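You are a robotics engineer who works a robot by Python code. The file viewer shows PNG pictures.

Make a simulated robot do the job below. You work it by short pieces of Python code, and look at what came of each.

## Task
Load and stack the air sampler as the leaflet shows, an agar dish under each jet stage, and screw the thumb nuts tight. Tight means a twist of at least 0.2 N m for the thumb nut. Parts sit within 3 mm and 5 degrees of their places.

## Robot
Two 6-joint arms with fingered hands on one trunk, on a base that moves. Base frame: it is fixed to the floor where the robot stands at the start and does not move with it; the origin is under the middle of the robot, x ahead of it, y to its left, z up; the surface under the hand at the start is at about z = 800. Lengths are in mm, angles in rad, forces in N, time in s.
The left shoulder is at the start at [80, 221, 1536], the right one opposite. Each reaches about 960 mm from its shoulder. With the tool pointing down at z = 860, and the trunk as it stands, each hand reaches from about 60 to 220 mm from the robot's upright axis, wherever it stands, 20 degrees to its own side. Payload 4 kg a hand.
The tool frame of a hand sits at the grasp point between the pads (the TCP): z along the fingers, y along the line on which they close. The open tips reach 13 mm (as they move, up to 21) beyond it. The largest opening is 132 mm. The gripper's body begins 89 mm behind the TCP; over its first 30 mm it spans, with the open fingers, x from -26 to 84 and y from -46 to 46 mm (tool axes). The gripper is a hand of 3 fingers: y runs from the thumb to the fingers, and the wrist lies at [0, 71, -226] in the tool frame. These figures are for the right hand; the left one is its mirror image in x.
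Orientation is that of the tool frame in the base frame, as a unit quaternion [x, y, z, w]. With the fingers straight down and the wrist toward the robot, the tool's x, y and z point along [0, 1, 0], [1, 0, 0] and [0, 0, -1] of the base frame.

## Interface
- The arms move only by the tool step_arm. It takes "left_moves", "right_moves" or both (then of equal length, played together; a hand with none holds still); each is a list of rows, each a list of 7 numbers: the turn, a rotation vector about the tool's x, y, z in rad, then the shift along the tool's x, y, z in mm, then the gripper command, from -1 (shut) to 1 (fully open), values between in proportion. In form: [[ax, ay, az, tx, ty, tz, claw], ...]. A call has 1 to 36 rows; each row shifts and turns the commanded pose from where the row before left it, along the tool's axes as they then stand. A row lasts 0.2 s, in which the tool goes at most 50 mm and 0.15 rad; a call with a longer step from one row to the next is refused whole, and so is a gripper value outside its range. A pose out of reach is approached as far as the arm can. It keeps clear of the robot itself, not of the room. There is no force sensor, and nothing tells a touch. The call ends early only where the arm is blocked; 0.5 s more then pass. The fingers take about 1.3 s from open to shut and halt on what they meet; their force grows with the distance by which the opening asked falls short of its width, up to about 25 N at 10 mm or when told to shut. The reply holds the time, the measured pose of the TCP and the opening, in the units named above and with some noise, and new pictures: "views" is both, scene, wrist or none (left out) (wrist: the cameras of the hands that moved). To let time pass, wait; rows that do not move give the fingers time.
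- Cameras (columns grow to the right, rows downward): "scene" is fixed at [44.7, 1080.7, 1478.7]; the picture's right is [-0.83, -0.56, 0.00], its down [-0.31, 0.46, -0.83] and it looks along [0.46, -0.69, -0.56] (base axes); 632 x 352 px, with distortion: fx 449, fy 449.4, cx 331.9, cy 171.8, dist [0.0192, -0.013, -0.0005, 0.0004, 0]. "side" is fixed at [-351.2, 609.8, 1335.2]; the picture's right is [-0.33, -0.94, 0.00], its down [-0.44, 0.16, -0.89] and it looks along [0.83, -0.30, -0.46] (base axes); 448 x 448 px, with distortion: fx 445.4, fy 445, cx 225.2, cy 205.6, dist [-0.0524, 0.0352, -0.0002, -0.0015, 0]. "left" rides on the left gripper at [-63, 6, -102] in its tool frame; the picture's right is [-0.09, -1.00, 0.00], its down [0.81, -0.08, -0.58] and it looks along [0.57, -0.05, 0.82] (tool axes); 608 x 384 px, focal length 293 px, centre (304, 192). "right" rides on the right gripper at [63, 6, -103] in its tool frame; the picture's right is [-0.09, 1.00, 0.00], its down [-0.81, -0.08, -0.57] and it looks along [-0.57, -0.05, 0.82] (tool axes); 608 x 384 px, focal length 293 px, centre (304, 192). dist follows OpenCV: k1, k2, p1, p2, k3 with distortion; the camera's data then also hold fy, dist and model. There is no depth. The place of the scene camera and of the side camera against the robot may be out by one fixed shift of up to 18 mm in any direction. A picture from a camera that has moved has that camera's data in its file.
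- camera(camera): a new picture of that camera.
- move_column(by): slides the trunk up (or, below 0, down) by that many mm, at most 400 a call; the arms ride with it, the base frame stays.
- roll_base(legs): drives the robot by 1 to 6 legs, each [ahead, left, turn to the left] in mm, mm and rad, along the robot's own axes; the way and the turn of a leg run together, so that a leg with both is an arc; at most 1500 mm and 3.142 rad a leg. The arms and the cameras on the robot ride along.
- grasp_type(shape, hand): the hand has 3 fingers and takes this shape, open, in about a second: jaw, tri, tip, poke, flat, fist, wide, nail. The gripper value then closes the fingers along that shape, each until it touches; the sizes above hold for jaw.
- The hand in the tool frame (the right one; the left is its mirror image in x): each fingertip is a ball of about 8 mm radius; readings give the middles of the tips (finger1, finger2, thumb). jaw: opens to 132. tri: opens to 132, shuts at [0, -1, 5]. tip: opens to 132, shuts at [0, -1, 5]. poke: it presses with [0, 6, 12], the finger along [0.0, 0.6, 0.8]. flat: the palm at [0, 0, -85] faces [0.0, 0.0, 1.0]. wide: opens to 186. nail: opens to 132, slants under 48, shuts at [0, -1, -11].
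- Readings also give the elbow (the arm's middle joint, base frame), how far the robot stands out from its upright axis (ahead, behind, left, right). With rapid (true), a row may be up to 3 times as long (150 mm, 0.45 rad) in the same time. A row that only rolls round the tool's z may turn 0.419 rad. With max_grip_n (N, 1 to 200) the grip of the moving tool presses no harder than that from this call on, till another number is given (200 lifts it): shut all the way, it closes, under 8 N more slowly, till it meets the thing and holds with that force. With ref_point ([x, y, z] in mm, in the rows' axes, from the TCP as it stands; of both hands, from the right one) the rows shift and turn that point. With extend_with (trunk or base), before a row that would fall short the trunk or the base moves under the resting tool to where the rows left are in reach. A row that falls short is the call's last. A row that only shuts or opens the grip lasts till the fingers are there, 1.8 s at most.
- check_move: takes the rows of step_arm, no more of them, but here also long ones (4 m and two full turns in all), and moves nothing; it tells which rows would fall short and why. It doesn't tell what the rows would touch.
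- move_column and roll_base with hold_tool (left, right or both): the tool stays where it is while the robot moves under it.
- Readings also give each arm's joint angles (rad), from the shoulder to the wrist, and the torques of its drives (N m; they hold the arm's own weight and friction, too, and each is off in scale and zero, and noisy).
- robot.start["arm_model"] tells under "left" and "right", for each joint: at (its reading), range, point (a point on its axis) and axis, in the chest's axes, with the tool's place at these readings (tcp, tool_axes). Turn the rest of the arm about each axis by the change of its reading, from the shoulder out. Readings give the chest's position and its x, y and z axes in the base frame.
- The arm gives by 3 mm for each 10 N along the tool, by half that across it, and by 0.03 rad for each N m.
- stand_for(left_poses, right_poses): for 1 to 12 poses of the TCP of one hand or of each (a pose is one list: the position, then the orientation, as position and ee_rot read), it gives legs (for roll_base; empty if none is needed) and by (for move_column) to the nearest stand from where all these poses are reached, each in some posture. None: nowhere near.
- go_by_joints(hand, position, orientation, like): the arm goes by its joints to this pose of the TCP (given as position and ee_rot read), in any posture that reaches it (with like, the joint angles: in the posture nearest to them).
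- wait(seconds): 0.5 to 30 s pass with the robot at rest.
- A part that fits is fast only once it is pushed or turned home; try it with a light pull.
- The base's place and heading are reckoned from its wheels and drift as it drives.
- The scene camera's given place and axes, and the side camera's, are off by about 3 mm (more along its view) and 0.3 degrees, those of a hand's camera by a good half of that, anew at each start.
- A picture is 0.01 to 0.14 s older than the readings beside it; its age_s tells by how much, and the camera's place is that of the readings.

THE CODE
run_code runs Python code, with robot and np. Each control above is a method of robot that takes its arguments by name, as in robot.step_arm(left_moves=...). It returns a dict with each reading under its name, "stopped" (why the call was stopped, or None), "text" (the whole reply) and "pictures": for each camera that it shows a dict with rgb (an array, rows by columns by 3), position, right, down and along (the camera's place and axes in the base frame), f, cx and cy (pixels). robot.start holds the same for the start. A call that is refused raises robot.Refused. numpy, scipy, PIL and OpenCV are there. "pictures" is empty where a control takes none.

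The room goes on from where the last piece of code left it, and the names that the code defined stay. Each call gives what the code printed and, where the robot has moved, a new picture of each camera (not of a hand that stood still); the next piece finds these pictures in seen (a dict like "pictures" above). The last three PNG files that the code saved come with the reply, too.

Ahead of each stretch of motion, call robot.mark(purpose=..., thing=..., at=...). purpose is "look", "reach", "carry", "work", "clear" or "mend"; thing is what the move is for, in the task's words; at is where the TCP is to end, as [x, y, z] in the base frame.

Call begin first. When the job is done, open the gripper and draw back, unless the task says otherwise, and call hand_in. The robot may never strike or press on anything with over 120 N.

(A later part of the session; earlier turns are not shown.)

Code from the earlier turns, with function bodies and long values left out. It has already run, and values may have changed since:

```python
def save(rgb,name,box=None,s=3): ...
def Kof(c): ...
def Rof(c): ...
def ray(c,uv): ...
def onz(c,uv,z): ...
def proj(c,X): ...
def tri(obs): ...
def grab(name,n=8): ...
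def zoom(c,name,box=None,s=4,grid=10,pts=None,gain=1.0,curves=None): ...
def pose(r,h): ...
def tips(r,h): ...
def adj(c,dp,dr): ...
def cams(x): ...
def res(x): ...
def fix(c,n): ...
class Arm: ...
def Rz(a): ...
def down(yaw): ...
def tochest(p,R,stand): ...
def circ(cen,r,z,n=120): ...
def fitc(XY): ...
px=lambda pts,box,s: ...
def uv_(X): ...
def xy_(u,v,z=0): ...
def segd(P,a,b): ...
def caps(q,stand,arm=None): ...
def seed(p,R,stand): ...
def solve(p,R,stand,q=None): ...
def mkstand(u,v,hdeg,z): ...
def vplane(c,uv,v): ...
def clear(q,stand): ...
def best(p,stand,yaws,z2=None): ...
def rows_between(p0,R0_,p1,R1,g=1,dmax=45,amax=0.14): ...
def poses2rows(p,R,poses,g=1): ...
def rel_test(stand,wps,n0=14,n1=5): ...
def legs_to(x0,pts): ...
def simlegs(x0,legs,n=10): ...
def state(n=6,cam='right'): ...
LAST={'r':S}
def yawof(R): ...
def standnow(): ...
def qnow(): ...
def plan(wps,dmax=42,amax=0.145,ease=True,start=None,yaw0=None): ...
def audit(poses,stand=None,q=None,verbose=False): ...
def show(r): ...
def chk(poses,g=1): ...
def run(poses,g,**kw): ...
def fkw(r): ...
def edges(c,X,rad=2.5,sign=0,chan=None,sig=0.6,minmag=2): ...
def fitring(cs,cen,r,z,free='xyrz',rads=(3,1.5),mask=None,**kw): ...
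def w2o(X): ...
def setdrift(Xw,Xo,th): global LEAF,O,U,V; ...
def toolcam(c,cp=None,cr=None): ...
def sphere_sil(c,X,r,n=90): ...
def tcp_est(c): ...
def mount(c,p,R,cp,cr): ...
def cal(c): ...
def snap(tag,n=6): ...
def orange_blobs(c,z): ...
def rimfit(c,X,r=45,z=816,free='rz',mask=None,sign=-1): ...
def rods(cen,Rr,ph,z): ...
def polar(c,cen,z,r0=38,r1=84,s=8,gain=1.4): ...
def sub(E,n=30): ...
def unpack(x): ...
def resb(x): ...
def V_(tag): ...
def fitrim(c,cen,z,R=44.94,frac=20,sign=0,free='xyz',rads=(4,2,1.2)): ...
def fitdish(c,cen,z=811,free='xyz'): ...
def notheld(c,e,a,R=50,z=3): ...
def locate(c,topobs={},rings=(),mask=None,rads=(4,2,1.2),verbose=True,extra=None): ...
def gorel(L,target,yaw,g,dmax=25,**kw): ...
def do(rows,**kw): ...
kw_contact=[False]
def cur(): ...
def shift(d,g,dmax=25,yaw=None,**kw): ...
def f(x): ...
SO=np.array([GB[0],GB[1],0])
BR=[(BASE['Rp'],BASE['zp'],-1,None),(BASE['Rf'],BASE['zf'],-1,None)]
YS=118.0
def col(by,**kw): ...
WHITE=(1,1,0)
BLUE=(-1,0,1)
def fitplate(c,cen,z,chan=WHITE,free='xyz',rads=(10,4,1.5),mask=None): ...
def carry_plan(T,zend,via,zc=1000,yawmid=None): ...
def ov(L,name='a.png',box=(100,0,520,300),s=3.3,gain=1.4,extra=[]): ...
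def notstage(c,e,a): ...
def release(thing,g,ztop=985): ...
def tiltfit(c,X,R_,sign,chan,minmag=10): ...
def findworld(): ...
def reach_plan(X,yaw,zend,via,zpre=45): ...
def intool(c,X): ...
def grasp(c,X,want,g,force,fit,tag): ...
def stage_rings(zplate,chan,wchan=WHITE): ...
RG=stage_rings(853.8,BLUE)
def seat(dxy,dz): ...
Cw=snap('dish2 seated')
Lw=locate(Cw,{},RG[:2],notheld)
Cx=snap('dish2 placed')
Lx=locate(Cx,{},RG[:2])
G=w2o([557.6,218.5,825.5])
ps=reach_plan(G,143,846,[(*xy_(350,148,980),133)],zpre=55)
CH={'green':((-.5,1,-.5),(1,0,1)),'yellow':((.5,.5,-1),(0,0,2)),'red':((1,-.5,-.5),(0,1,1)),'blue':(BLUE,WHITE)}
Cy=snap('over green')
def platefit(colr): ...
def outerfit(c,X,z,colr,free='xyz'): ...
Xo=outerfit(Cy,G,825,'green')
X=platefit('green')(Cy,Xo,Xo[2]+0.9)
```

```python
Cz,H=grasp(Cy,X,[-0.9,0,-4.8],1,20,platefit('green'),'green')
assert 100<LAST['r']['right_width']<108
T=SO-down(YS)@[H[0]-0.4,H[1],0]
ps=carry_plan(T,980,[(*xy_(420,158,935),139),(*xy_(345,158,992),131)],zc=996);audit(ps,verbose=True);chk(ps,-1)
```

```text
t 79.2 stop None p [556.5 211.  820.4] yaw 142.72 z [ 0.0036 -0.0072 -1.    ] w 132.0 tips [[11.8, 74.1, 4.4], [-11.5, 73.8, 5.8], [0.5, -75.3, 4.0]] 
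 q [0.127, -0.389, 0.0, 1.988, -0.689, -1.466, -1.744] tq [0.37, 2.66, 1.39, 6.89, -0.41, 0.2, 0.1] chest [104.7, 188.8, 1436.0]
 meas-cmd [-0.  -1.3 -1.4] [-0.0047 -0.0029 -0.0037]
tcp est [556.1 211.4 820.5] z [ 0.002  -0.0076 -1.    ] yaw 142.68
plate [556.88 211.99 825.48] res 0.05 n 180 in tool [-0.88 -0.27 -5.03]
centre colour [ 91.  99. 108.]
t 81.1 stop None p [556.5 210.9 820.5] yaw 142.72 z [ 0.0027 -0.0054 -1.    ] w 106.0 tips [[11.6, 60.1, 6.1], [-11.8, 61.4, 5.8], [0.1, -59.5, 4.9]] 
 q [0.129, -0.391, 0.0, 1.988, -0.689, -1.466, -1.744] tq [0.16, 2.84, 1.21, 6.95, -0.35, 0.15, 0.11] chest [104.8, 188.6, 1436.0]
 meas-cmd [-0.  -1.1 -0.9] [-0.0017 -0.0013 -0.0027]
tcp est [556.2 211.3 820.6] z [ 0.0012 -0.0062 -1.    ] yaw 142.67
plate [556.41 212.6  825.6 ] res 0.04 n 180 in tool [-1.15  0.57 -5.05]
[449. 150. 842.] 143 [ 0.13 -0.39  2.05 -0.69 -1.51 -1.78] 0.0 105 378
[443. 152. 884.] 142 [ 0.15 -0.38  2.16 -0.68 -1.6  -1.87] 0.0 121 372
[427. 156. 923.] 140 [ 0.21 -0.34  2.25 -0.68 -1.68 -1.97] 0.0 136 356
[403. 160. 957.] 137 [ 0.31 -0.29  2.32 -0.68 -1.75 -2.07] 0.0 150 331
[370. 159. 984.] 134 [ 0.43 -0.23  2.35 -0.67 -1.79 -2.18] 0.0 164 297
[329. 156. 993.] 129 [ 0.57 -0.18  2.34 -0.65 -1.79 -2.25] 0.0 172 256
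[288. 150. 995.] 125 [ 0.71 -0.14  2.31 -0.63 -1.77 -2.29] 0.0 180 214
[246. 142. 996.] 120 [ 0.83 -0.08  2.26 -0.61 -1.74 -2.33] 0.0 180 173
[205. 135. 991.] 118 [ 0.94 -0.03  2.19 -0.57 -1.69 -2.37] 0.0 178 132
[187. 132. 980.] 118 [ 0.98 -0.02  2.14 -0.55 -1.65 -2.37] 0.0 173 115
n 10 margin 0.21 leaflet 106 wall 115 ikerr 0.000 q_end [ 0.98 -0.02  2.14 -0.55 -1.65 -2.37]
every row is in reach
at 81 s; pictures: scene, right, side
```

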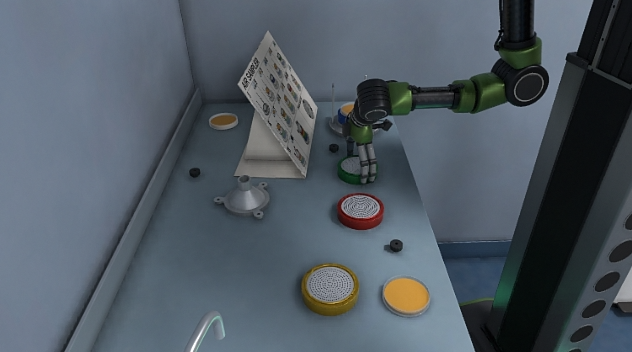

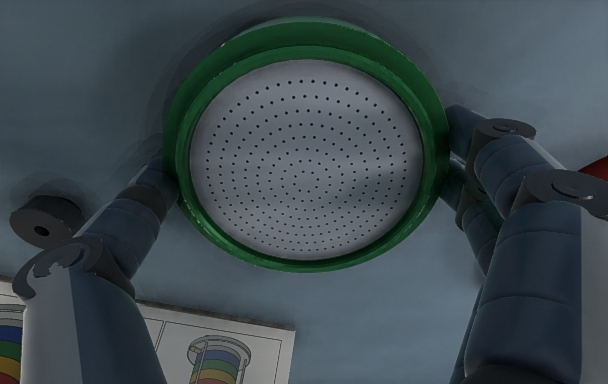

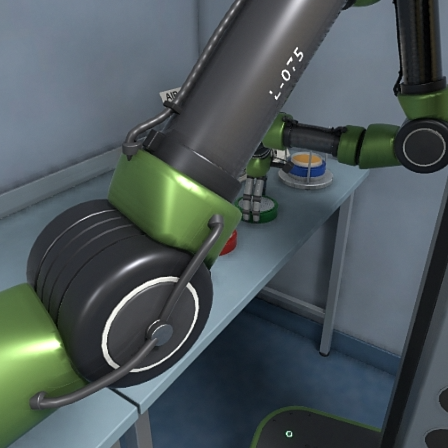

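```python
robot.mark(purpose='carry',thing='green jet stage',at=[float(T[0]),float(T[1]),873.0])
r=run(ps,-1)
Ca=snap('green above rods');La=locate(Ca,{},BR[1:],notstage);X=platefit('green')(La,La['tp'],La['tp'][2]+5);ov(Ca,'b.png')
assert np.linalg.norm(La['tp']-Ca['tp'])<3 and np.hypot(*(X-SO)[:2])<4
r=shift([SO[0]-X[0],SO[1]-X[1],890-X[2]],-1,dmax=28,yaw=YS)
Cb=snap('green near seat');Lb=locate(Cb,{},BR[1:],notstage);X=platefit('green')(Lb,Lb['tp'],Lb['tp'][2]+5);print(X-SO);tiltfit(Lb,X,45.03,-1,CH['green'][1])
ov(Lb,extra=[(55.25,852.9)])
```

```text
t 83.6 stop None p [694.2 -11.  980.9] yaw 118.13 z [-5.0e-04  1.9e-03 -1.0e+00] w 104.8 tips [[12.2, 59.7, 6.5], [-12.2, 60.1, 4.6], [0.1, -59.5, 4.9]] 
 q [0.995, -0.024, 0.0, 2.145, -0.541, -1.648, -2.382] tq [-0.34, 9.97, 0.9, 7.0, -0.48, 0.43, 0.03] chest [105.8, 188.3, 1436.0]
 meas-cmd [-0.2 -0.3  0.9] [0.0019 0.0005 0.0022]
tcp est [694.1 -11.2 980.9] z [-2.0e-04  2.1e-03 -1.0e+00] yaw 118.05
pose corr [-0.54  0.93  0.2   0.04  0.02  0.01] n [16] med [0.11] tops [] tcp-S [-1.9400e+00 -8.1000e-01  9.8111e+02] z [-2.0e-04  2.2e-03 -1.0e+00]
plate [694.6   -8.95 986.24] res 0.05 n 180 in tool [-1.56  0.69 -5.13]
t 85.1 stop None p [694.7 -10.2 884.3] yaw 118.13 z [ 1.9e-03  5.0e-04 -1.0e+00] w 104.8 tips [[12.2, 59.7, 6.5], [-12.2, 60.1, 4.6], [0.1, -59.5, 4.9]] 
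 q [0.995, -0.098, 0.0, 1.929, -0.552, -1.396, -2.231] tq [0.52, 8.01, 0.91, 8.17, -0.47, 0.47, 0.09] chest [105.6, 188.6, 1436.0]
 meas-cmd [-0.5  1.1  0.3] [ 0.0005 -0.0019  0.0022]
tcp est [695.4 -10.7 884.2] z [ 1.7e-03  9.0e-04 -1.0e+00] yaw 118.11
pose corr [-0.35 -0.56  0.15 -0.01  0.01  0.  ] n [29] med [0.04] tops [] tcp-S [-4.6000e-01 -1.8000e+00  8.8439e+02] z [ 1.7e-03  9.0e-04 -1.0e+00]
plate [696.11  -9.96 889.57] res 0.05 n 180 in tool [-1.58  0.64 -5.18]
[ 6.24661998e-01 -4.93154947e-01  8.89570000e+02]
tilt deg [ 0.01 -0.1 ] cen [696.1 -10.  889.6]
at 85 s; pictures: scene, right, side, b.png, a.png
```

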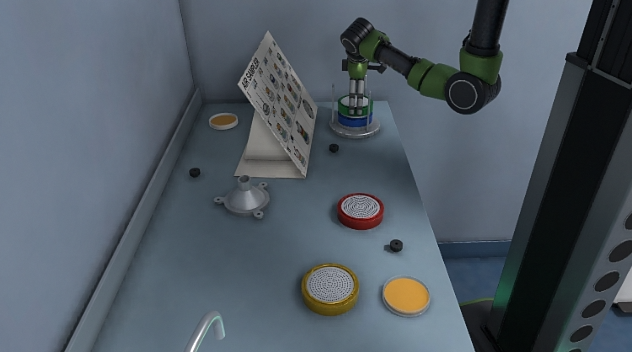

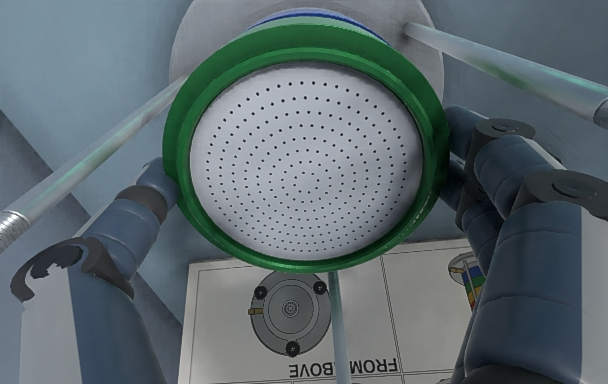

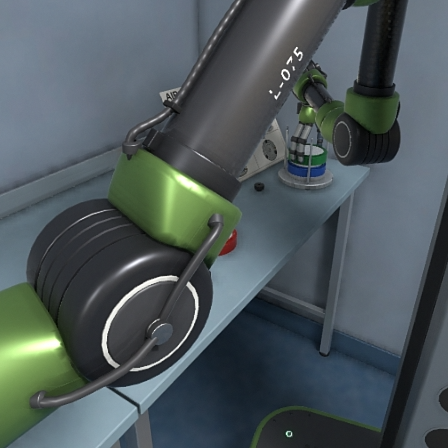

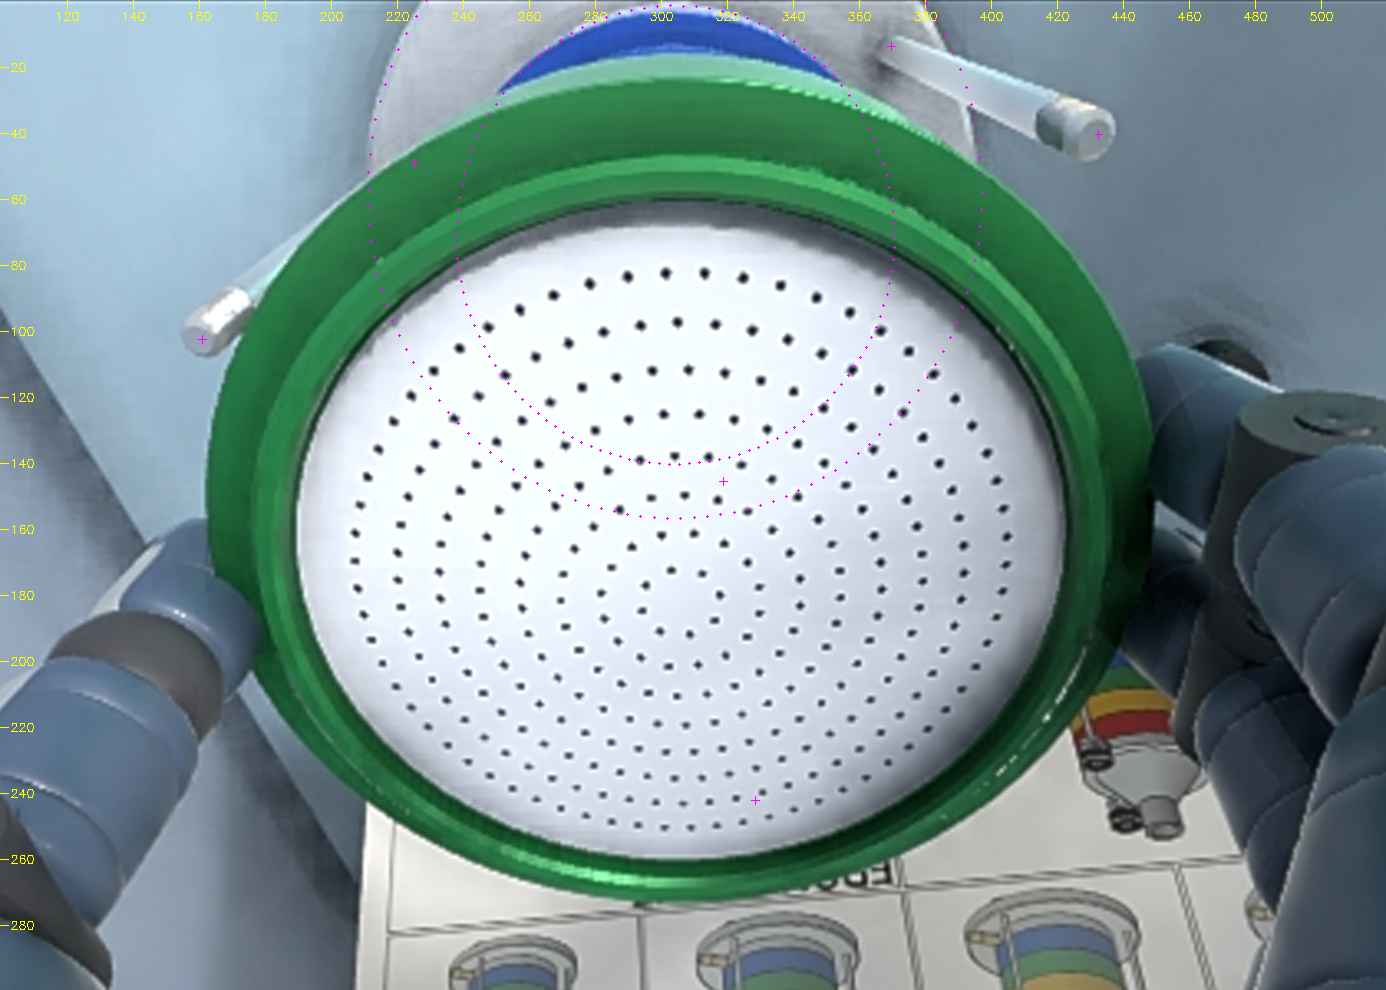

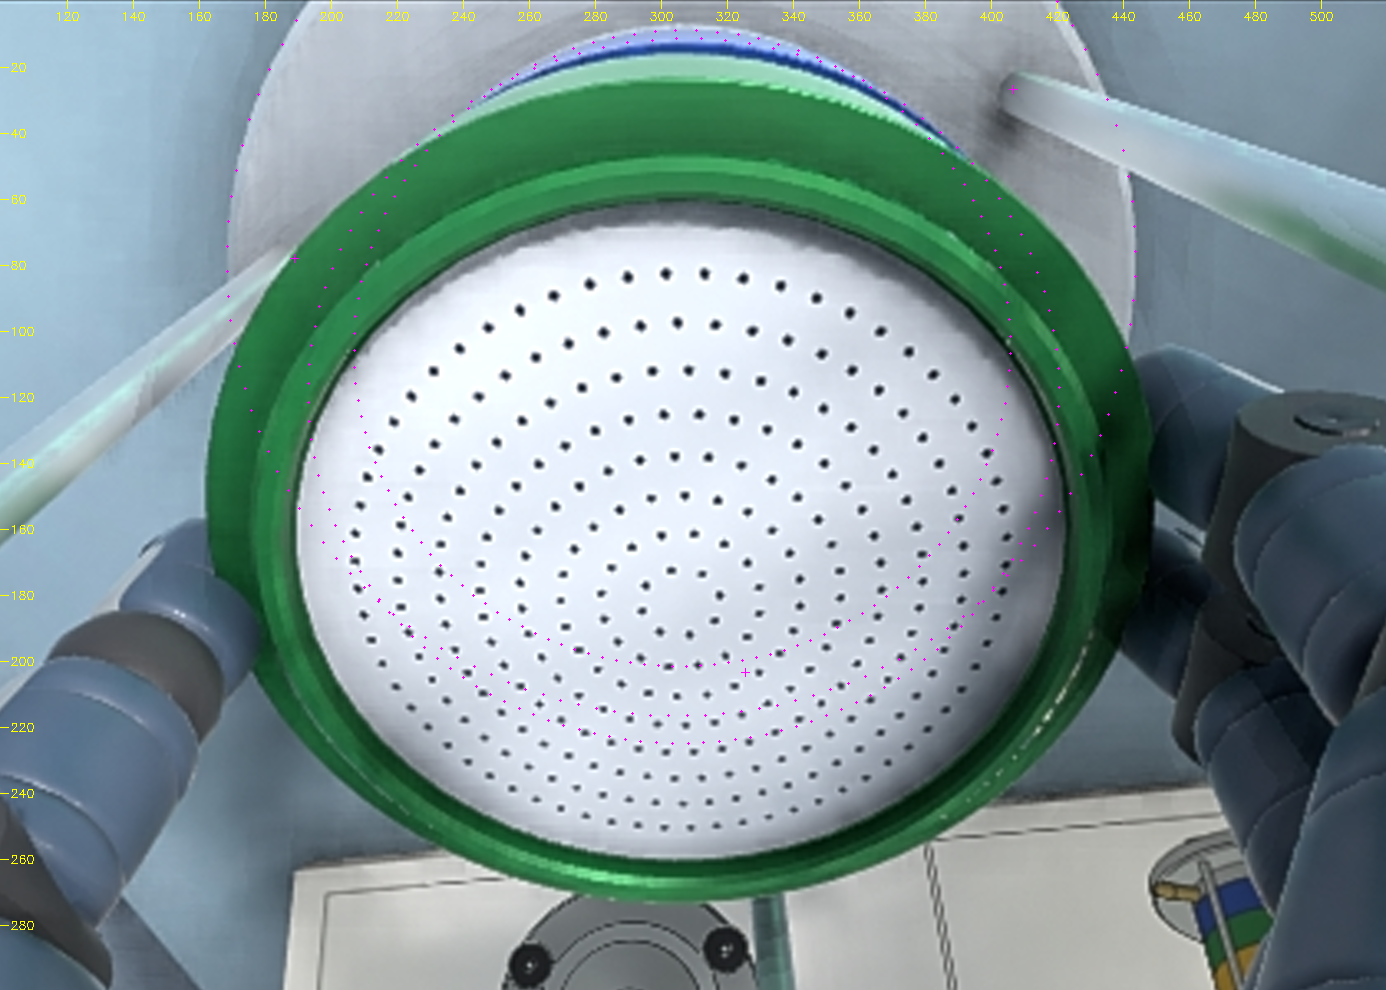

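```python
r=seat(SO[:2]-X[:2],X[2]-877.8+2.2)
Cc=snap('green seated');Lc=locate(Cc,{},BR[1:],notstage);X=platefit('green')(Lc,Lc['tp'],Lc['tp'][2]+5);print(X-SO);tiltfit(Lc,X,45.03,-1,CH['green'][1])
if abs(X[2]-877.8)<1.2 and np.hypot(*(X-SO)[:2])<1.5:
    r=release('green jet stage',0.88)
    Cd=snap('green placed');Ld=locate(Cd,{},BR[1:]);X=platefit('green')(Ld,SO,877.8);print(X-SO);tiltfit(Ld,X,45.03,-1,CH['green'][1]);ov(Ld,box=(120,0,480,270),s=3.8)
SCr=findworld();print([(b[0],b[1],b[3]) for b in orange_blobs(SCr,810)])
D1=w2o([257.4,531.2,810]);ps=reach_plan(D1,228,840,[(*xy_(330,165,990),132),(*xy_(560,200,965),168),(*xy_(780,150,915),212)]);audit(ps,verbose=True);chk(ps)
```

```text
t 86.1 stop None p [694.8 -11.2 871.8] yaw 118.13 z [ 1.9e-03  5.0e-04 -1.0e+00] w 104.3 tips [[12.2, 59.7, 6.5], [-12.2, 60.1, 4.6], [0.1, -59.5, 4.9]] 
 q [0.993, -0.103, 0.0, 1.897, -0.555, -1.365, -2.21] tq [0.8, 6.39, 0.82, 6.43, -0.28, 0.22, 0.01] chest [104.2, 186.9, 1435.5]
 meas-cmd [ 0.3 -0.7  1.7] [ 0.0004 -0.0015  0.0017]
tcp est [694.7 -10.6 872.1] z [ 2.3e-03  2.0e-04 -1.0e+00] yaw 118.13
pose corr [ 0.21 -0.01  0.44  0.01  0.   -0.  ] n [32] med [0.03] tops [] tcp-S [-5.9000e-01 -1.1600e+00  8.7249e+02] z [ 2.3e-03  2.0e-04 -1.0e+00]
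plate [695.97  -9.29 877.92] res 0.04 n 180 in tool [-1.59  0.67 -5.42]
[4.84661998e-01 1.76845053e-01 8.77920000e+02]
tilt deg [ 0.04 -0.08] cen [696.   -9.3 877.9]
t 88.6 stop None p [694.3  -9.9 984.7] yaw 118.13 z [ 0.0039  0.001  -1.    ] w 124.6 tips [[11.6, 70.1, 5.9], [-12.2, 69.8, 4.5], [0.3, -69.8, 3.5]] 
 q [0.991, -0.021, 0.0, 2.154, -0.545, -1.655, -2.384] tq [-0.52, 9.66, 1.96, 6.17, -0.28, 0.21, 0.04] chest [104.7, 186.8, 1435.3]
 meas-cmd [-0.2  0.6 -0.3] [ 0.001  -0.0039  0.0017]
tcp est [695.  -10.4 984.9] z [ 3.3e-03  9.0e-04 -1.0e+00] yaw 118.06
pose corr [ 0.21  0.54  1.09 -0.11 -0.25 -0.  ] n [76] med [0.36] tops [] tcp-S [-3.1000e-01 -4.3000e-01  9.8597e+02] z [ 3.6e-03  8.0e-04 -1.0e+00]
plate [697.    -9.26 879.52] res 0.07 n 180 in tool [ -1.53  -0.19 106.45]
[1.51466200e+00 2.06845053e-01 8.79520000e+02]
tilt deg [0.02 0.  ] cen [697.   -9.3 879.5]
[(1063.5, 214.2, 166), (462.0, 363.2, 555), (386.0, 598.3, 1035), (257.5, 531.4, 1235)]
[210. 138. 987.] 120 [ 0.92 -0.04  2.19 -0.57 -1.68 -2.37] 0.0 175 136
[254. 149. 989.] 124 [ 0.8  -0.1   2.25 -0.59 -1.72 -2.33] 0.0 176 180
[298. 158. 990.] 128 [ 0.66 -0.14  2.3  -0.62 -1.74 -2.29] 0.0 167 224
[342. 167. 990.] 133 [ 0.51 -0.18  2.33 -0.64 -1.77 -2.25] 0.0 157 269
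[386. 177. 988.] 139 [ 0.36 -0.2   2.34 -0.66 -1.79 -2.21] 0.0 146 315
[431. 186. 984.] 146 [ 0.2  -0.21  2.34 -0.68 -1.8  -2.17] 0.0 133 362
[475. 193. 978.] 153 [ 0.05 -0.21  2.32 -0.68 -1.8  -2.15] 0.0 121 410
[519. 199. 971.] 161 [-0.09 -0.2   2.29 -0.68 -1.79 -2.13] 0.0 111 405
[564. 200. 964.] 169 [-0.22 -0.18  2.25 -0.68 -1.77 -2.12] 0.0 109 395
[607. 196. 957.] 177 [-0.35 -0.17  2.21 -0.67 -1.74 -2.12] 0.0 129 392
[648. 190. 949.] -175 [-0.46 -0.15  2.17 -0.65 -1.71 -2.12] 0.0 163 392
[687. 181. 940.] -167 [-0.56 -0.13  2.13 -0.64 -1.66 -2.14] 0.0 204 397
[727. 169. 930.] -159 [-0.66 -0.11  2.07 -0.62 -1.62 -2.15] 0.0 250 405
[768. 155. 919.] -150 [-0.75 -0.08  2.01 -0.6  -1.56 -2.17] 0.0 299 417
[808. 137. 907.] -142 [-0.84 -0.04  1.93 -0.59 -1.5  -2.19] 0.0 345 434
[846. 117. 894.] -135 [-0.92 -0.    1.85 -0.57 -1.45 -2.2 ] 0.0 377 448
[873. 104. 862.] -132 [-0.98  0.03  1.72 -0.58 -1.36 -2.14] 0.0 394 448
[879. 100. 840.] -132 [-0.99  0.04  1.65 -0.59 -1.31 -2.1 ] 0.0 394 448
n 18 margin 0.21 leaflet 109 wall 137 ikerr 0.000 q_end [-0.99  0.04  1.65 -0.59 -1.31 -2.1 ]
every row is in reach
at 89 s; pictures: scene, right, side, a.png
```

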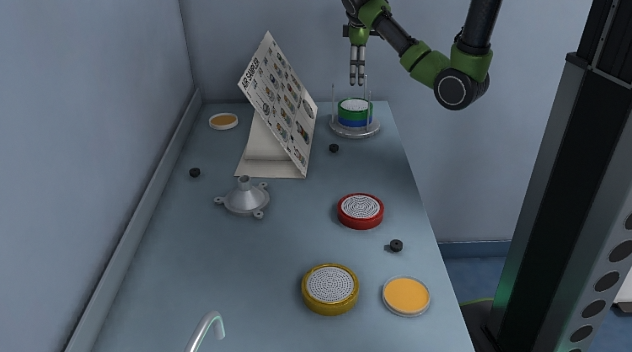

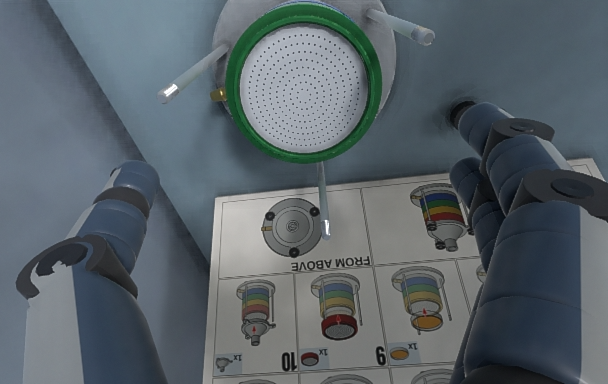

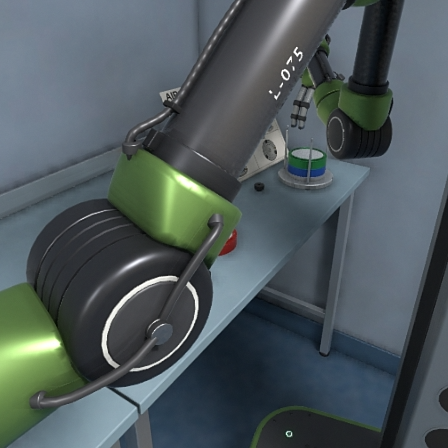

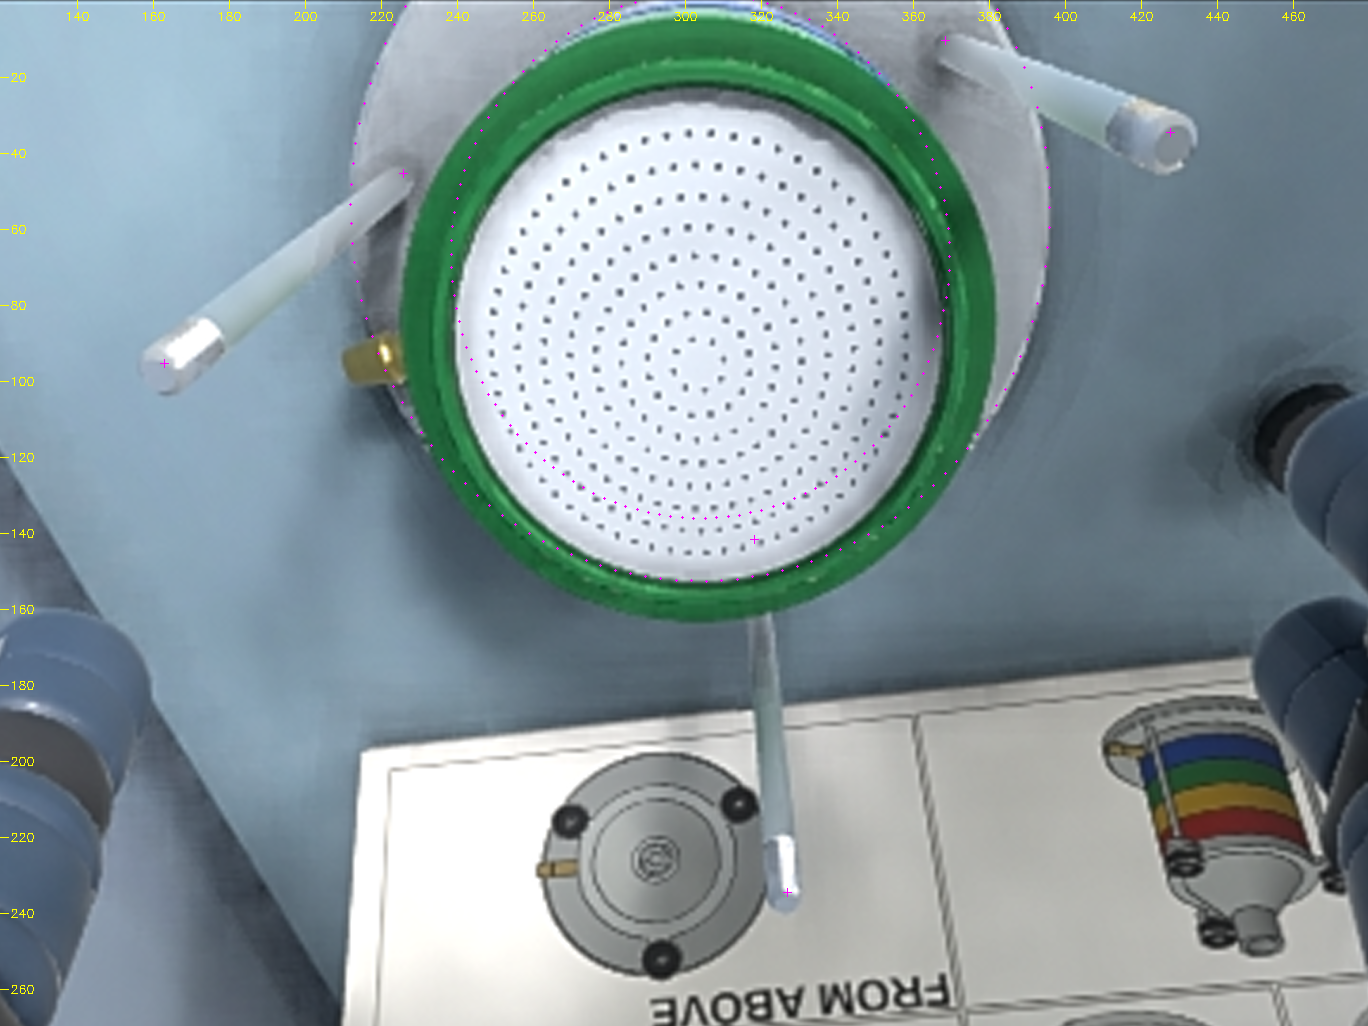

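```python
Ld=locate(Cd,{0:(326.3,236.5),1:(428.3,37.3),2:(162.5,97.5)},[],rads=());X=platefit('green')(Ld,SO,877.8);print(X-SO)
robot.mark(purpose='reach',thing='agar dish',at=[float(D1[0]),float(D1[1]),818.0])
r=run(ps,0.66)
Cs=snap('over dish1');print(orange_blobs(Cs,810));X=fitdish(Cs,D1,810.2)
```

```text
pose corr [-0.55  0.21 -0.01  0.04 -0.12  3.03] n [] med [] tops [ 0.5  0.2 -0.3  0.  -0.1 -0.2] tcp-S [-1.0700e+00 -7.5000e-01  9.8486e+02] z [ 3.4e-03  9.0e-04 -1.0e+00]
plate [696.22  -9.57 878.41] res 0.07 n 180 in tool [ -1.53  -0.2  106.46]
[ 7.34661998e-01 -1.03154947e-01  8.78410000e+02]
t 92.7 stop None p [267.8 533.2 840.5] yaw -131.94 z [ 4.0e-04 -4.4e-03 -1.0e+00] w 109.2 tips [[12.3, 61.6, 5.1], [-11.3, 61.9, 5.5], [-0.1, -63.1, 4.4]] 
 q [-0.988, 0.03, 0.0, 1.665, -0.592, -1.318, -2.105] tq [0.29, 10.08, 0.94, 6.9, -0.31, 0.27, 0.16] chest [104.1, 188.8, 1436.4]
 meas-cmd [2.  0.7 0.5] [-0.0044 -0.0004  0.001 ]
tcp est [266.6 533.  840.3] z [-5.0e-04 -3.6e-03 -1.0e+00] yaw -131.99
[(368.9, 607.8, 59.2, 11260), (220.5, 428.8, 12.3, 196), (266.3, 533.1, 42.2, 21718)]
agar [265.94 533.4  809.13] res 0.08 n 171 in tool [-8.500e-01  1.000e-02  3.122e+01]
at 93 s; pictures: scene, right, side
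```

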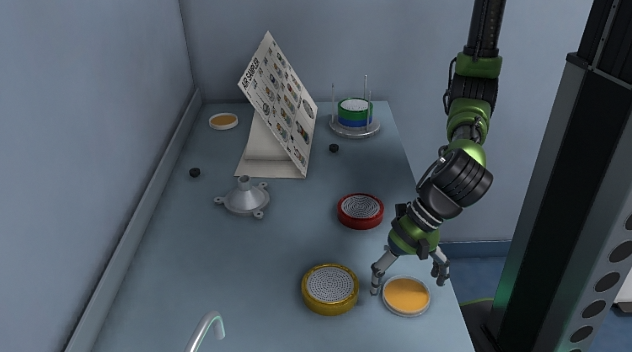

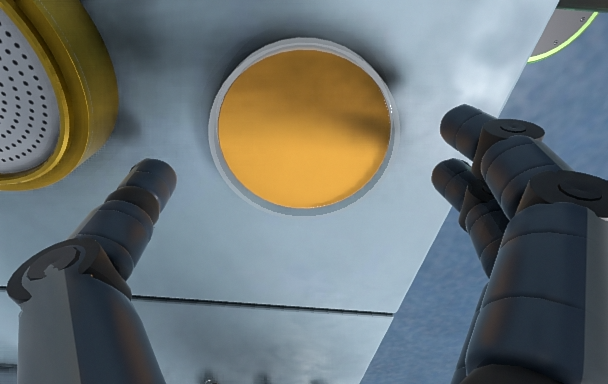

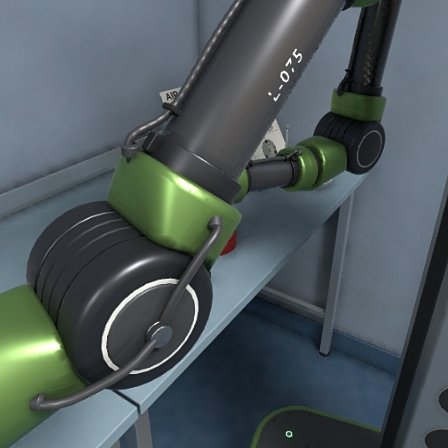

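```python
Ct,H=grasp(Cs,X,[-0.8,0,8.4],0.66,10,fitdish,'dish1')
assert 79<LAST['r']['right_width']<86
T=SO-down(YS)@[H[0]-0.2,H[1],0]
ps=carry_plan(T,975,[(*xy_(790,145,905),214),(*xy_(560,195,965),168),(*xy_(370,170,992),136)],zc=993);audit(ps);chk(ps,-1)
robot.mark(purpose='carry',thing='agar dish',at=[float(T[0]),float(T[1]),894.0])
r=run(ps,-1)
RG=stage_rings(877.9,*CH['green'])
Cu=snap('dish1 above rods');Lu=locate(Cu,{},RG,notheld);X=fitdish(Lu,Lu['tp'],Lu['tp'][2]-8.5);print(X-SO)
assert np.linalg.norm(Lu['tp']-Cu['tp'])<3 and np.hypot(*(X-SO)[:2])<4
r=shift([SO[0]-X[0],SO[1]-X[1],897-X[2]],-1,dmax=28,yaw=YS)
Cv=snap('dish1 near seat');Lv=locate(Cv,{},RG[:2],notheld);X=fitdish(Lv,Lv['tp'],Lv['tp'][2]-8.5);print(X-SO)
ov(Lv,extra=[(55.25,877),(45.03,877.9)])
```

```text
t 93.6 stop None p [267.1 532.5 818.1] yaw -131.94 z [-7.0e-04 -1.9e-03 -1.0e+00] w 109.2 tips [[12.3, 61.6, 5.1], [-11.3, 61.9, 5.5], [-0.1, -63.1, 4.4]] 
 q [-0.986, 0.031, 0.0, 1.597, -0.6, -1.262, -2.065] tq [0.09, 11.92, 1.06, 7.0, -0.45, 0.32, 0.07] chest [104.0, 188.7, 1436.4]
 meas-cmd [ 0.8 -0.2  0.8] [-0.0008  0.0008  0.0007]
tcp est [265.8 532.3 817.8] z [-8.e-04 -2.e-03 -1.e+00] yaw -132.05
agar [265.22 532.35 809.25] res 0.05 n 152 in tool [-0.5   0.32  8.5 ]
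centre colour [166. 121.  51.]
t 95.7 stop None p [267.1 532.6 818. ] yaw -131.94 z [-7.0e-04 -1.9e-03 -1.0e+00] w 81.6 tips [[11.8, 48.3, 5.1], [-12.1, 50.4, 4.6], [1.3, -51.2, 4.3]] 
 q [-0.986, 0.031, 0.0, 1.597, -0.6, -1.262, -2.065] tq [-1.15, 11.08, 0.84, 7.69, -0.37, 0.19, 0.25] chest [104.0, 188.7, 1436.3]
 meas-cmd [ 0.6 -0.1  0.5] [-0.0006  0.0006  0.0006]
tcp est [265.8 532.4 817.6] z [-8.0e-04 -1.9e-03 -1.0e+00] yaw -132.04
agar [266.09 532.86 809.49] res 0.05 n 157 in tool [-0.11 -0.56  8.12]
n 19 margin 0.20 leaflet 112 wall 116 ikerr 0.000 q_end [ 0.98 -0.03  2.13 -0.56 -1.64 -2.36]
every row is in reach
t 100.9 stop None p [694.8  -9.9 973.4] yaw 117.88 z [ 1.9e-03  5.0e-04 -1.0e+00] w 81.2 tips [[11.8, 48.3, 5.1], [-12.0, 48.5, 5.0], [1.3, -51.2, 4.3]] 
 q [0.988, -0.033, 0.0, 2.131, -0.548, -1.627, -2.361] tq [-0.49, 9.34, 1.39, 6.67, -0.23, 0.49, 0.03] chest [104.9, 186.8, 1435.0]
 meas-cmd [-0.1 -0.8 -1.6] [ 0.0005 -0.0019 -0.0021]
tcp est [694.2  -9.5 973.3] z [ 1.8e-03  1.0e-04 -1.0e+00] yaw 117.87
pose corr [-0.55 -0.05 -0.17  0.17 -0.84  0.  ] n [34, 60, 35] med [0.13, 0.24, 0.04] tops [] tcp-S [-1.800e+00 -4.000e-02  9.731e+02] z [ 2.6e-03  3.0e-04 -1.0e+00]
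agar [694.34 -10.14 964.92] res 0.06 n 148 in tool [-0.26 -0.86  8.18]
[-1.14533800e+00 -6.73154947e-01  9.64920000e+02]
t 102.2 stop None p [694.8  -9.  904.5] yaw 117.88 z [ 5.0e-04 -1.9e-03 -1.0e+00] w 81.2 tips [[11.8, 48.3, 5.1], [-12.0, 48.5, 5.0], [1.3, -51.2, 4.3]] 
 q [0.986, -0.089, 0.0, 1.979, -0.552, -1.452, -2.251] tq [0.86, 7.14, 0.89, 7.55, -0.25, 0.44, 0.02] chest [104.9, 186.8, 1435.1]
 meas-cmd [-1.3 -0.4 -2.2] [-0.0019 -0.0005 -0.0021]
tcp est [694.   -8.9 904.4] z [ 7.e-04 -9.e-04 -1.e+00] yaw 117.88
pose corr [ 0.27 -0.06  0.02  0.93 -0.97  0.  ] n [35, 60] med [0.18, 0.12] tops [] tcp-S [-1.2100e+00  5.4000e-01  9.0438e+02] z [ 0.0017 -0.     -1.    ]
agar [694.91  -9.56 896.22] res 0.06 n 146 in tool [-0.26 -0.85  8.16]
[-5.75338002e-01 -9.31549474e-02  8.96220000e+02]
at 102 s; pictures: scene, right, side, a.png
```

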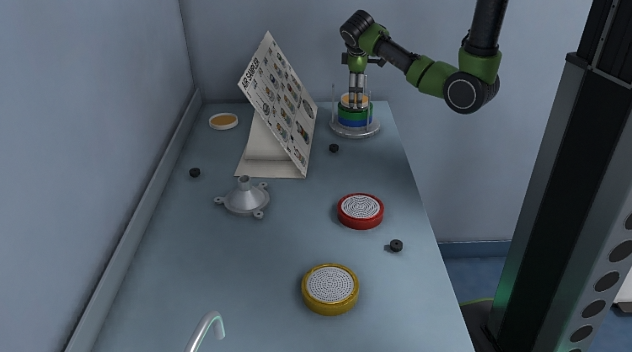

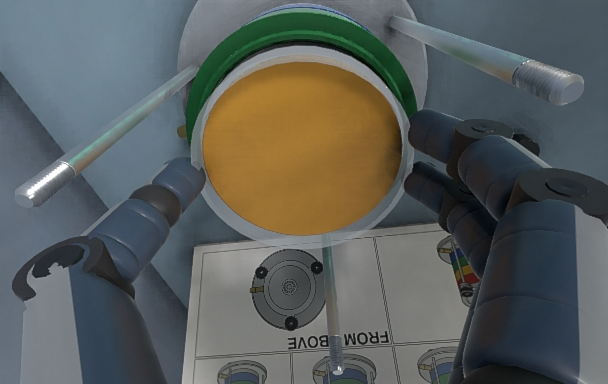

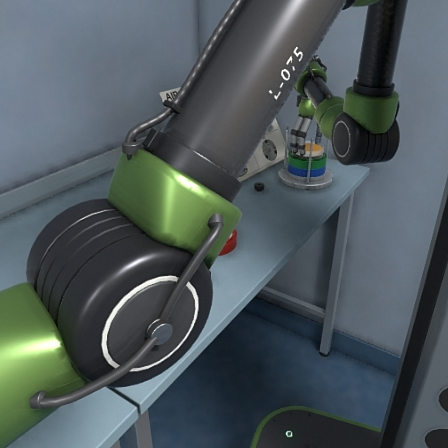

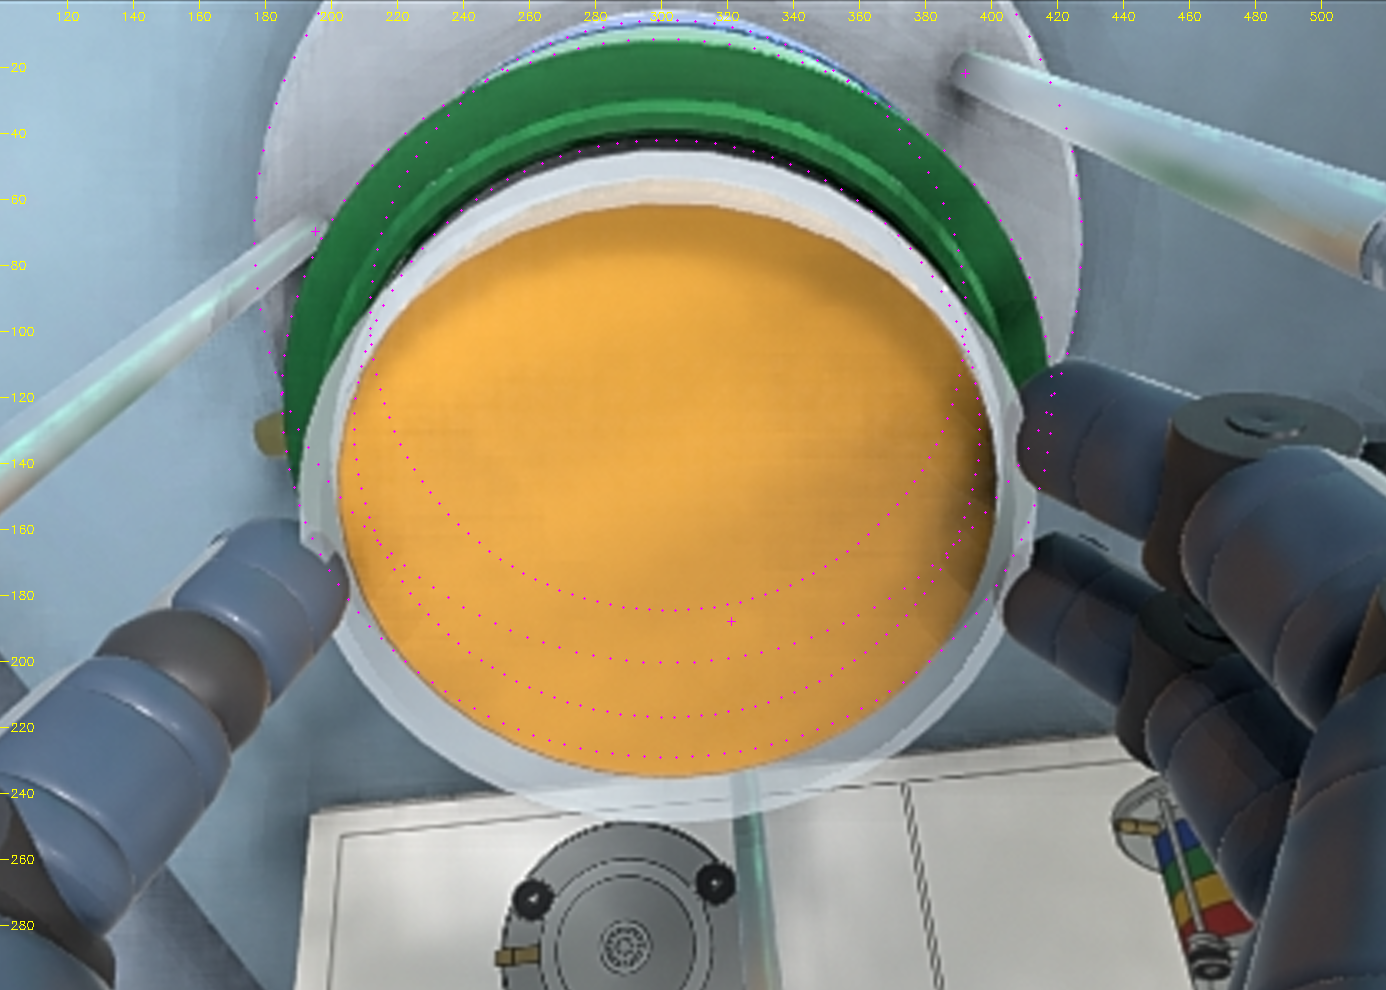

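```python
r=seat(SO[:2]-X[:2]+[0.2,0],X[2]-885.8+1.8)
Cw=snap('dish1 seated');Lw=locate(Cw,{},RG[:2],notheld);X=fitdish(Lw,Lw['tp'],Lw['tp'][2]-8.5);print(X-SO)
if abs(X[2]-885.8)<1.2 and np.hypot(*(X-SO)[:2])<1.6:
    r=release('agar dish',0.6)
    Cx=snap('dish1 placed');Lx=locate(Cx,{},RG[1:2]);X=fitdish(Lx,SO,885.8);print(X-SO);ov(Lx,box=(120,0,480,270),s=3.8,extra=[(55.25,877)])
zoom(Lv,'b.png',(490,40,608,130),10,10,gain=1.4)
Y=w2o([383.3,602.5,826]);ps=reach_plan(Y,212,846,[(*xy_(330,165,990),132),(*xy_(560,205,965),166),(*xy_(760,232,925),200)],zpre=50);audit(ps);chk(ps)
```

```text
t 103.1 stop None p [695.5  -9.5 893.8] yaw 117.88 z [ 1.9e-03  5.0e-04 -1.0e+00] w 80.9 tips [[11.6, 48.1, 4.3], [-12.0, 48.5, 5.0], [1.3, -51.2, 4.3]] 
 q [0.984, -0.094, 0.0, 1.951, -0.555, -1.426, -2.234] tq [0.12, 7.39, 0.8, 6.03, -0.2, 0.29, 0.09] chest [104.8, 186.8, 1435.1]
 meas-cmd [-1.  -0.9 -0.1] [ 0.001  -0.0018 -0.0016]
tcp est [695.2  -9.2 893.5] z [ 2.4e-03  3.0e-04 -1.0e+00] yaw 117.88
pose corr [-0.48  0.29  0.3   0.64 -0.99  0.  ] n [34, 72] med [0.16, 0.08] tops [] tcp-S [-7.7000e-01  5.3000e-01  8.9382e+02] z [ 0.0034  0.001  -1.    ]
agar [695.35  -9.5  885.79] res 0.05 n 146 in tool [-0.27 -0.79  8.03]
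[-1.35338002e-01 -3.31549474e-02  8.85790000e+02]
t 105.4 stop None p [695.7  -9.4 982.9] yaw 117.88 z [ 1.9e-03  5.0e-04 -1.0e+00] w 103.8 tips [[12.0, 60.3, 5.6], [-12.0, 61.1, 5.5], [0.3, -61.9, 3.7]] 
 q [0.986, -0.017, 0.0, 2.147, -0.55, -1.656, -2.377] tq [-0.42, 9.86, 1.33, 6.57, -0.28, 0.41, 0.03] chest [105.0, 186.8, 1435.0]
 meas-cmd [-0.8 -0.8 -2.1] [ 0.0005 -0.0019 -0.0016]
tcp est [695.6  -9.2 983.4] z [ 1.8e-03  3.0e-04 -1.0e+00] yaw 117.90
pose corr [-0.42 -0.08  1.21 -0.09  1.05 -0.  ] n [167] med [0.14] tops [] tcp-S [-3.3000e-01  1.4000e-01  9.8459e+02] z [ 8.e-04  2.e-04 -1.e+00]
agar [695.22  -9.42 886.04] res 0.1 n 180 in tool [ 7.000e-02 -1.000e-01  9.855e+01]
[-2.65338002e-01  4.68450526e-02  8.86040000e+02]
n 17 margin 0.20 leaflet 106 wall 137 ikerr 0.000 q_end [-0.7   0.23  1.43 -0.59 -1.28 -2.09]
every row is in reach
at 105 s; pictures: scene, right, side, a.png, b.png
```

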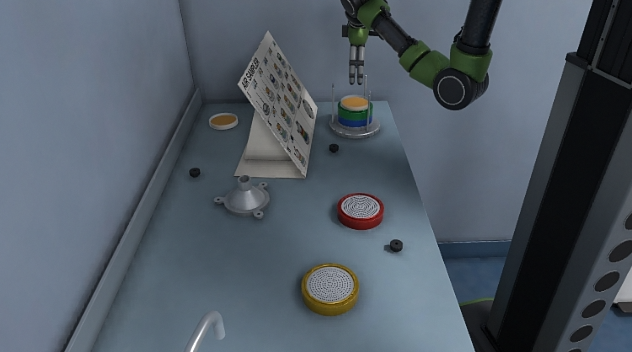

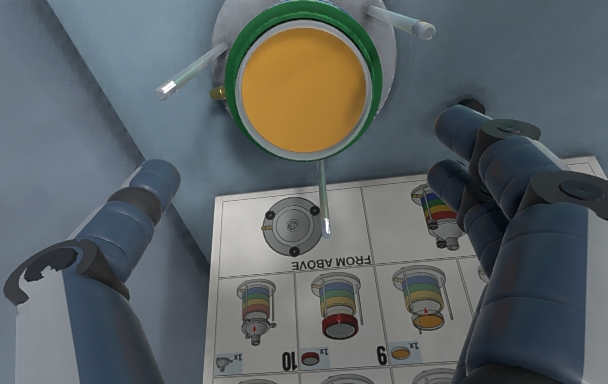

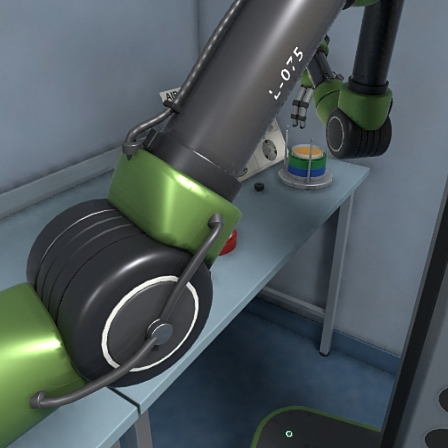

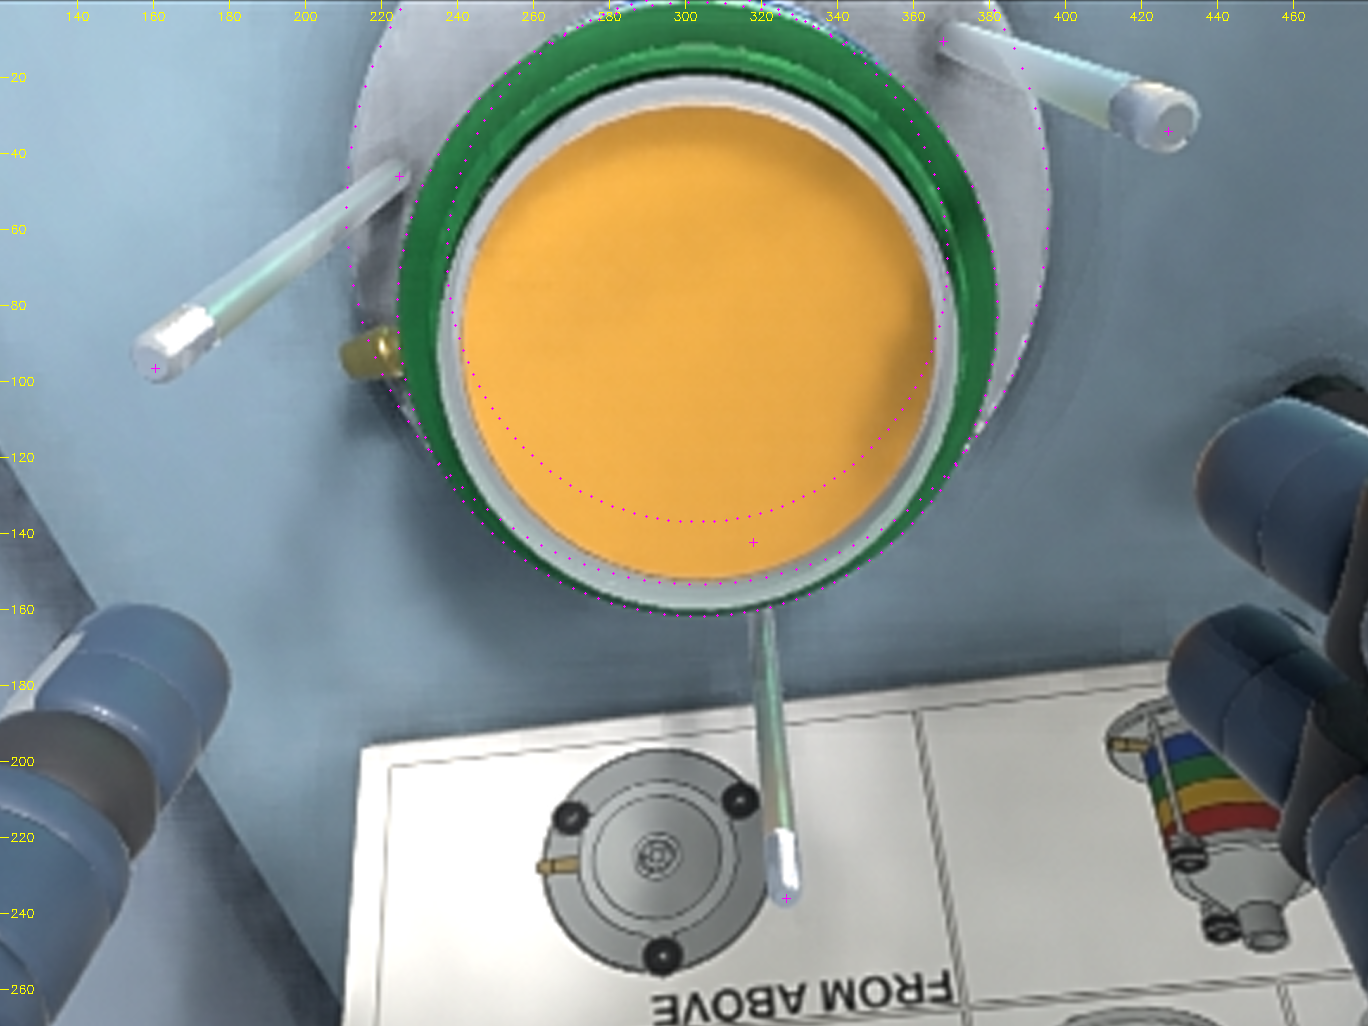

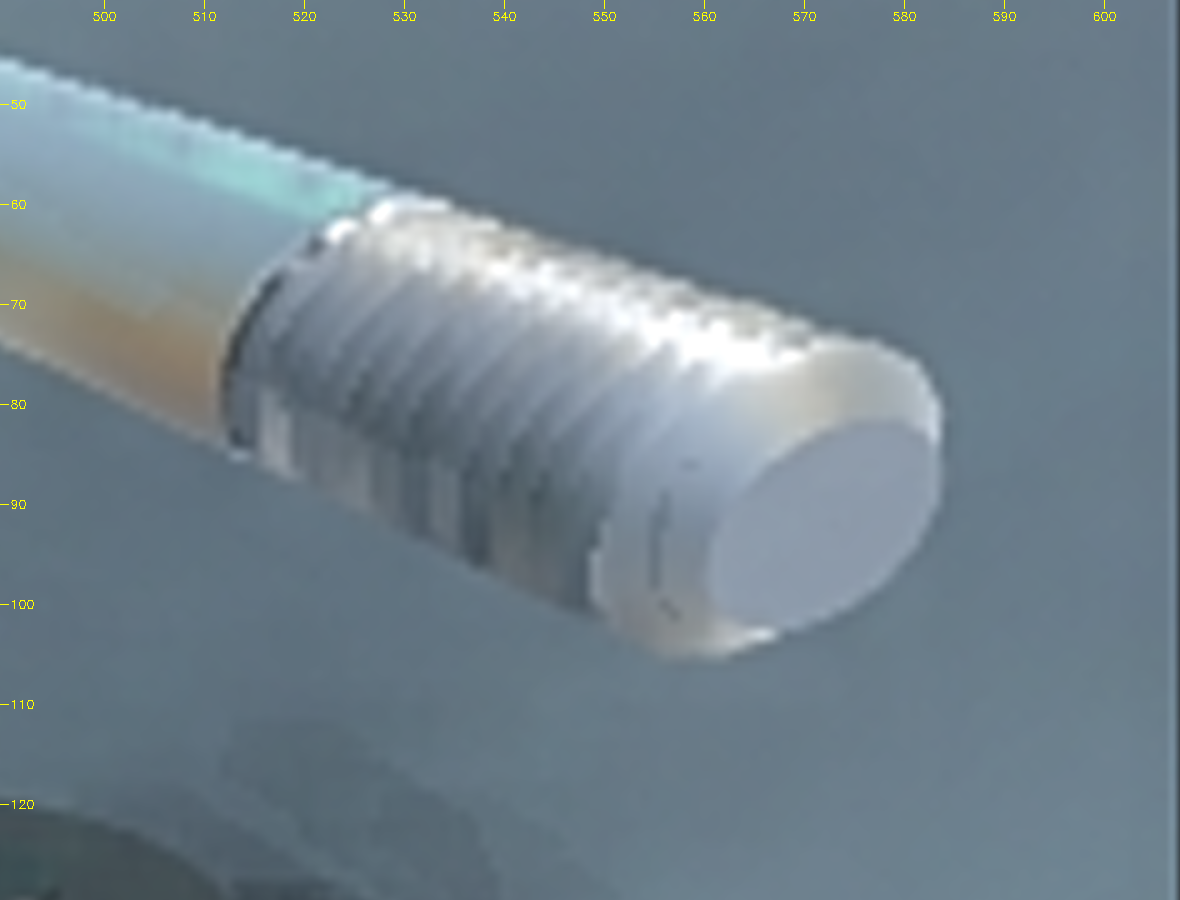

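```python
robot.mark(purpose='reach',thing='yellow jet stage',at=[float(Y[0]),float(Y[1]),821.0])
r=run(ps,1)
Cy=snap('over yellow');Xo=outerfit(Cy,Y,825,'yellow');X=platefit('yellow')(Cy,Xo,Xo[2]+0.9)
```

```text
t 109.3 stop None p [393.5 600.1 848.7] yaw -148.25 z [-0.0035  0.0019 -1.    ] w 131.9 tips [[12.0, 74.1, 5.3], [-12.2, 73.9, 5.0], [0.0, -76.2, 3.9]] 
 q [-0.7, 0.216, 0.0, 1.457, -0.59, -1.295, -2.091] tq [-0.17, 14.41, 1.21, 7.4, -0.39, 0.27, 0.02] chest [104.3, 188.8, 1435.1]
 meas-cmd [ 0.1 -0.8  2.7] [ 0.0019  0.0035 -0.0044]
tcp est [391.8 600.7 848.5] z [-0.0043  0.002  -1.    ] yaw -148.27
outer [394.49 601.77  55.25 824.42] 0.04 140
plate [394.59 601.44 825.59] res 0.08 n 180 in tool [ 0.87 -2.82 22.86]
at 109 s; pictures: scene, right, side
```

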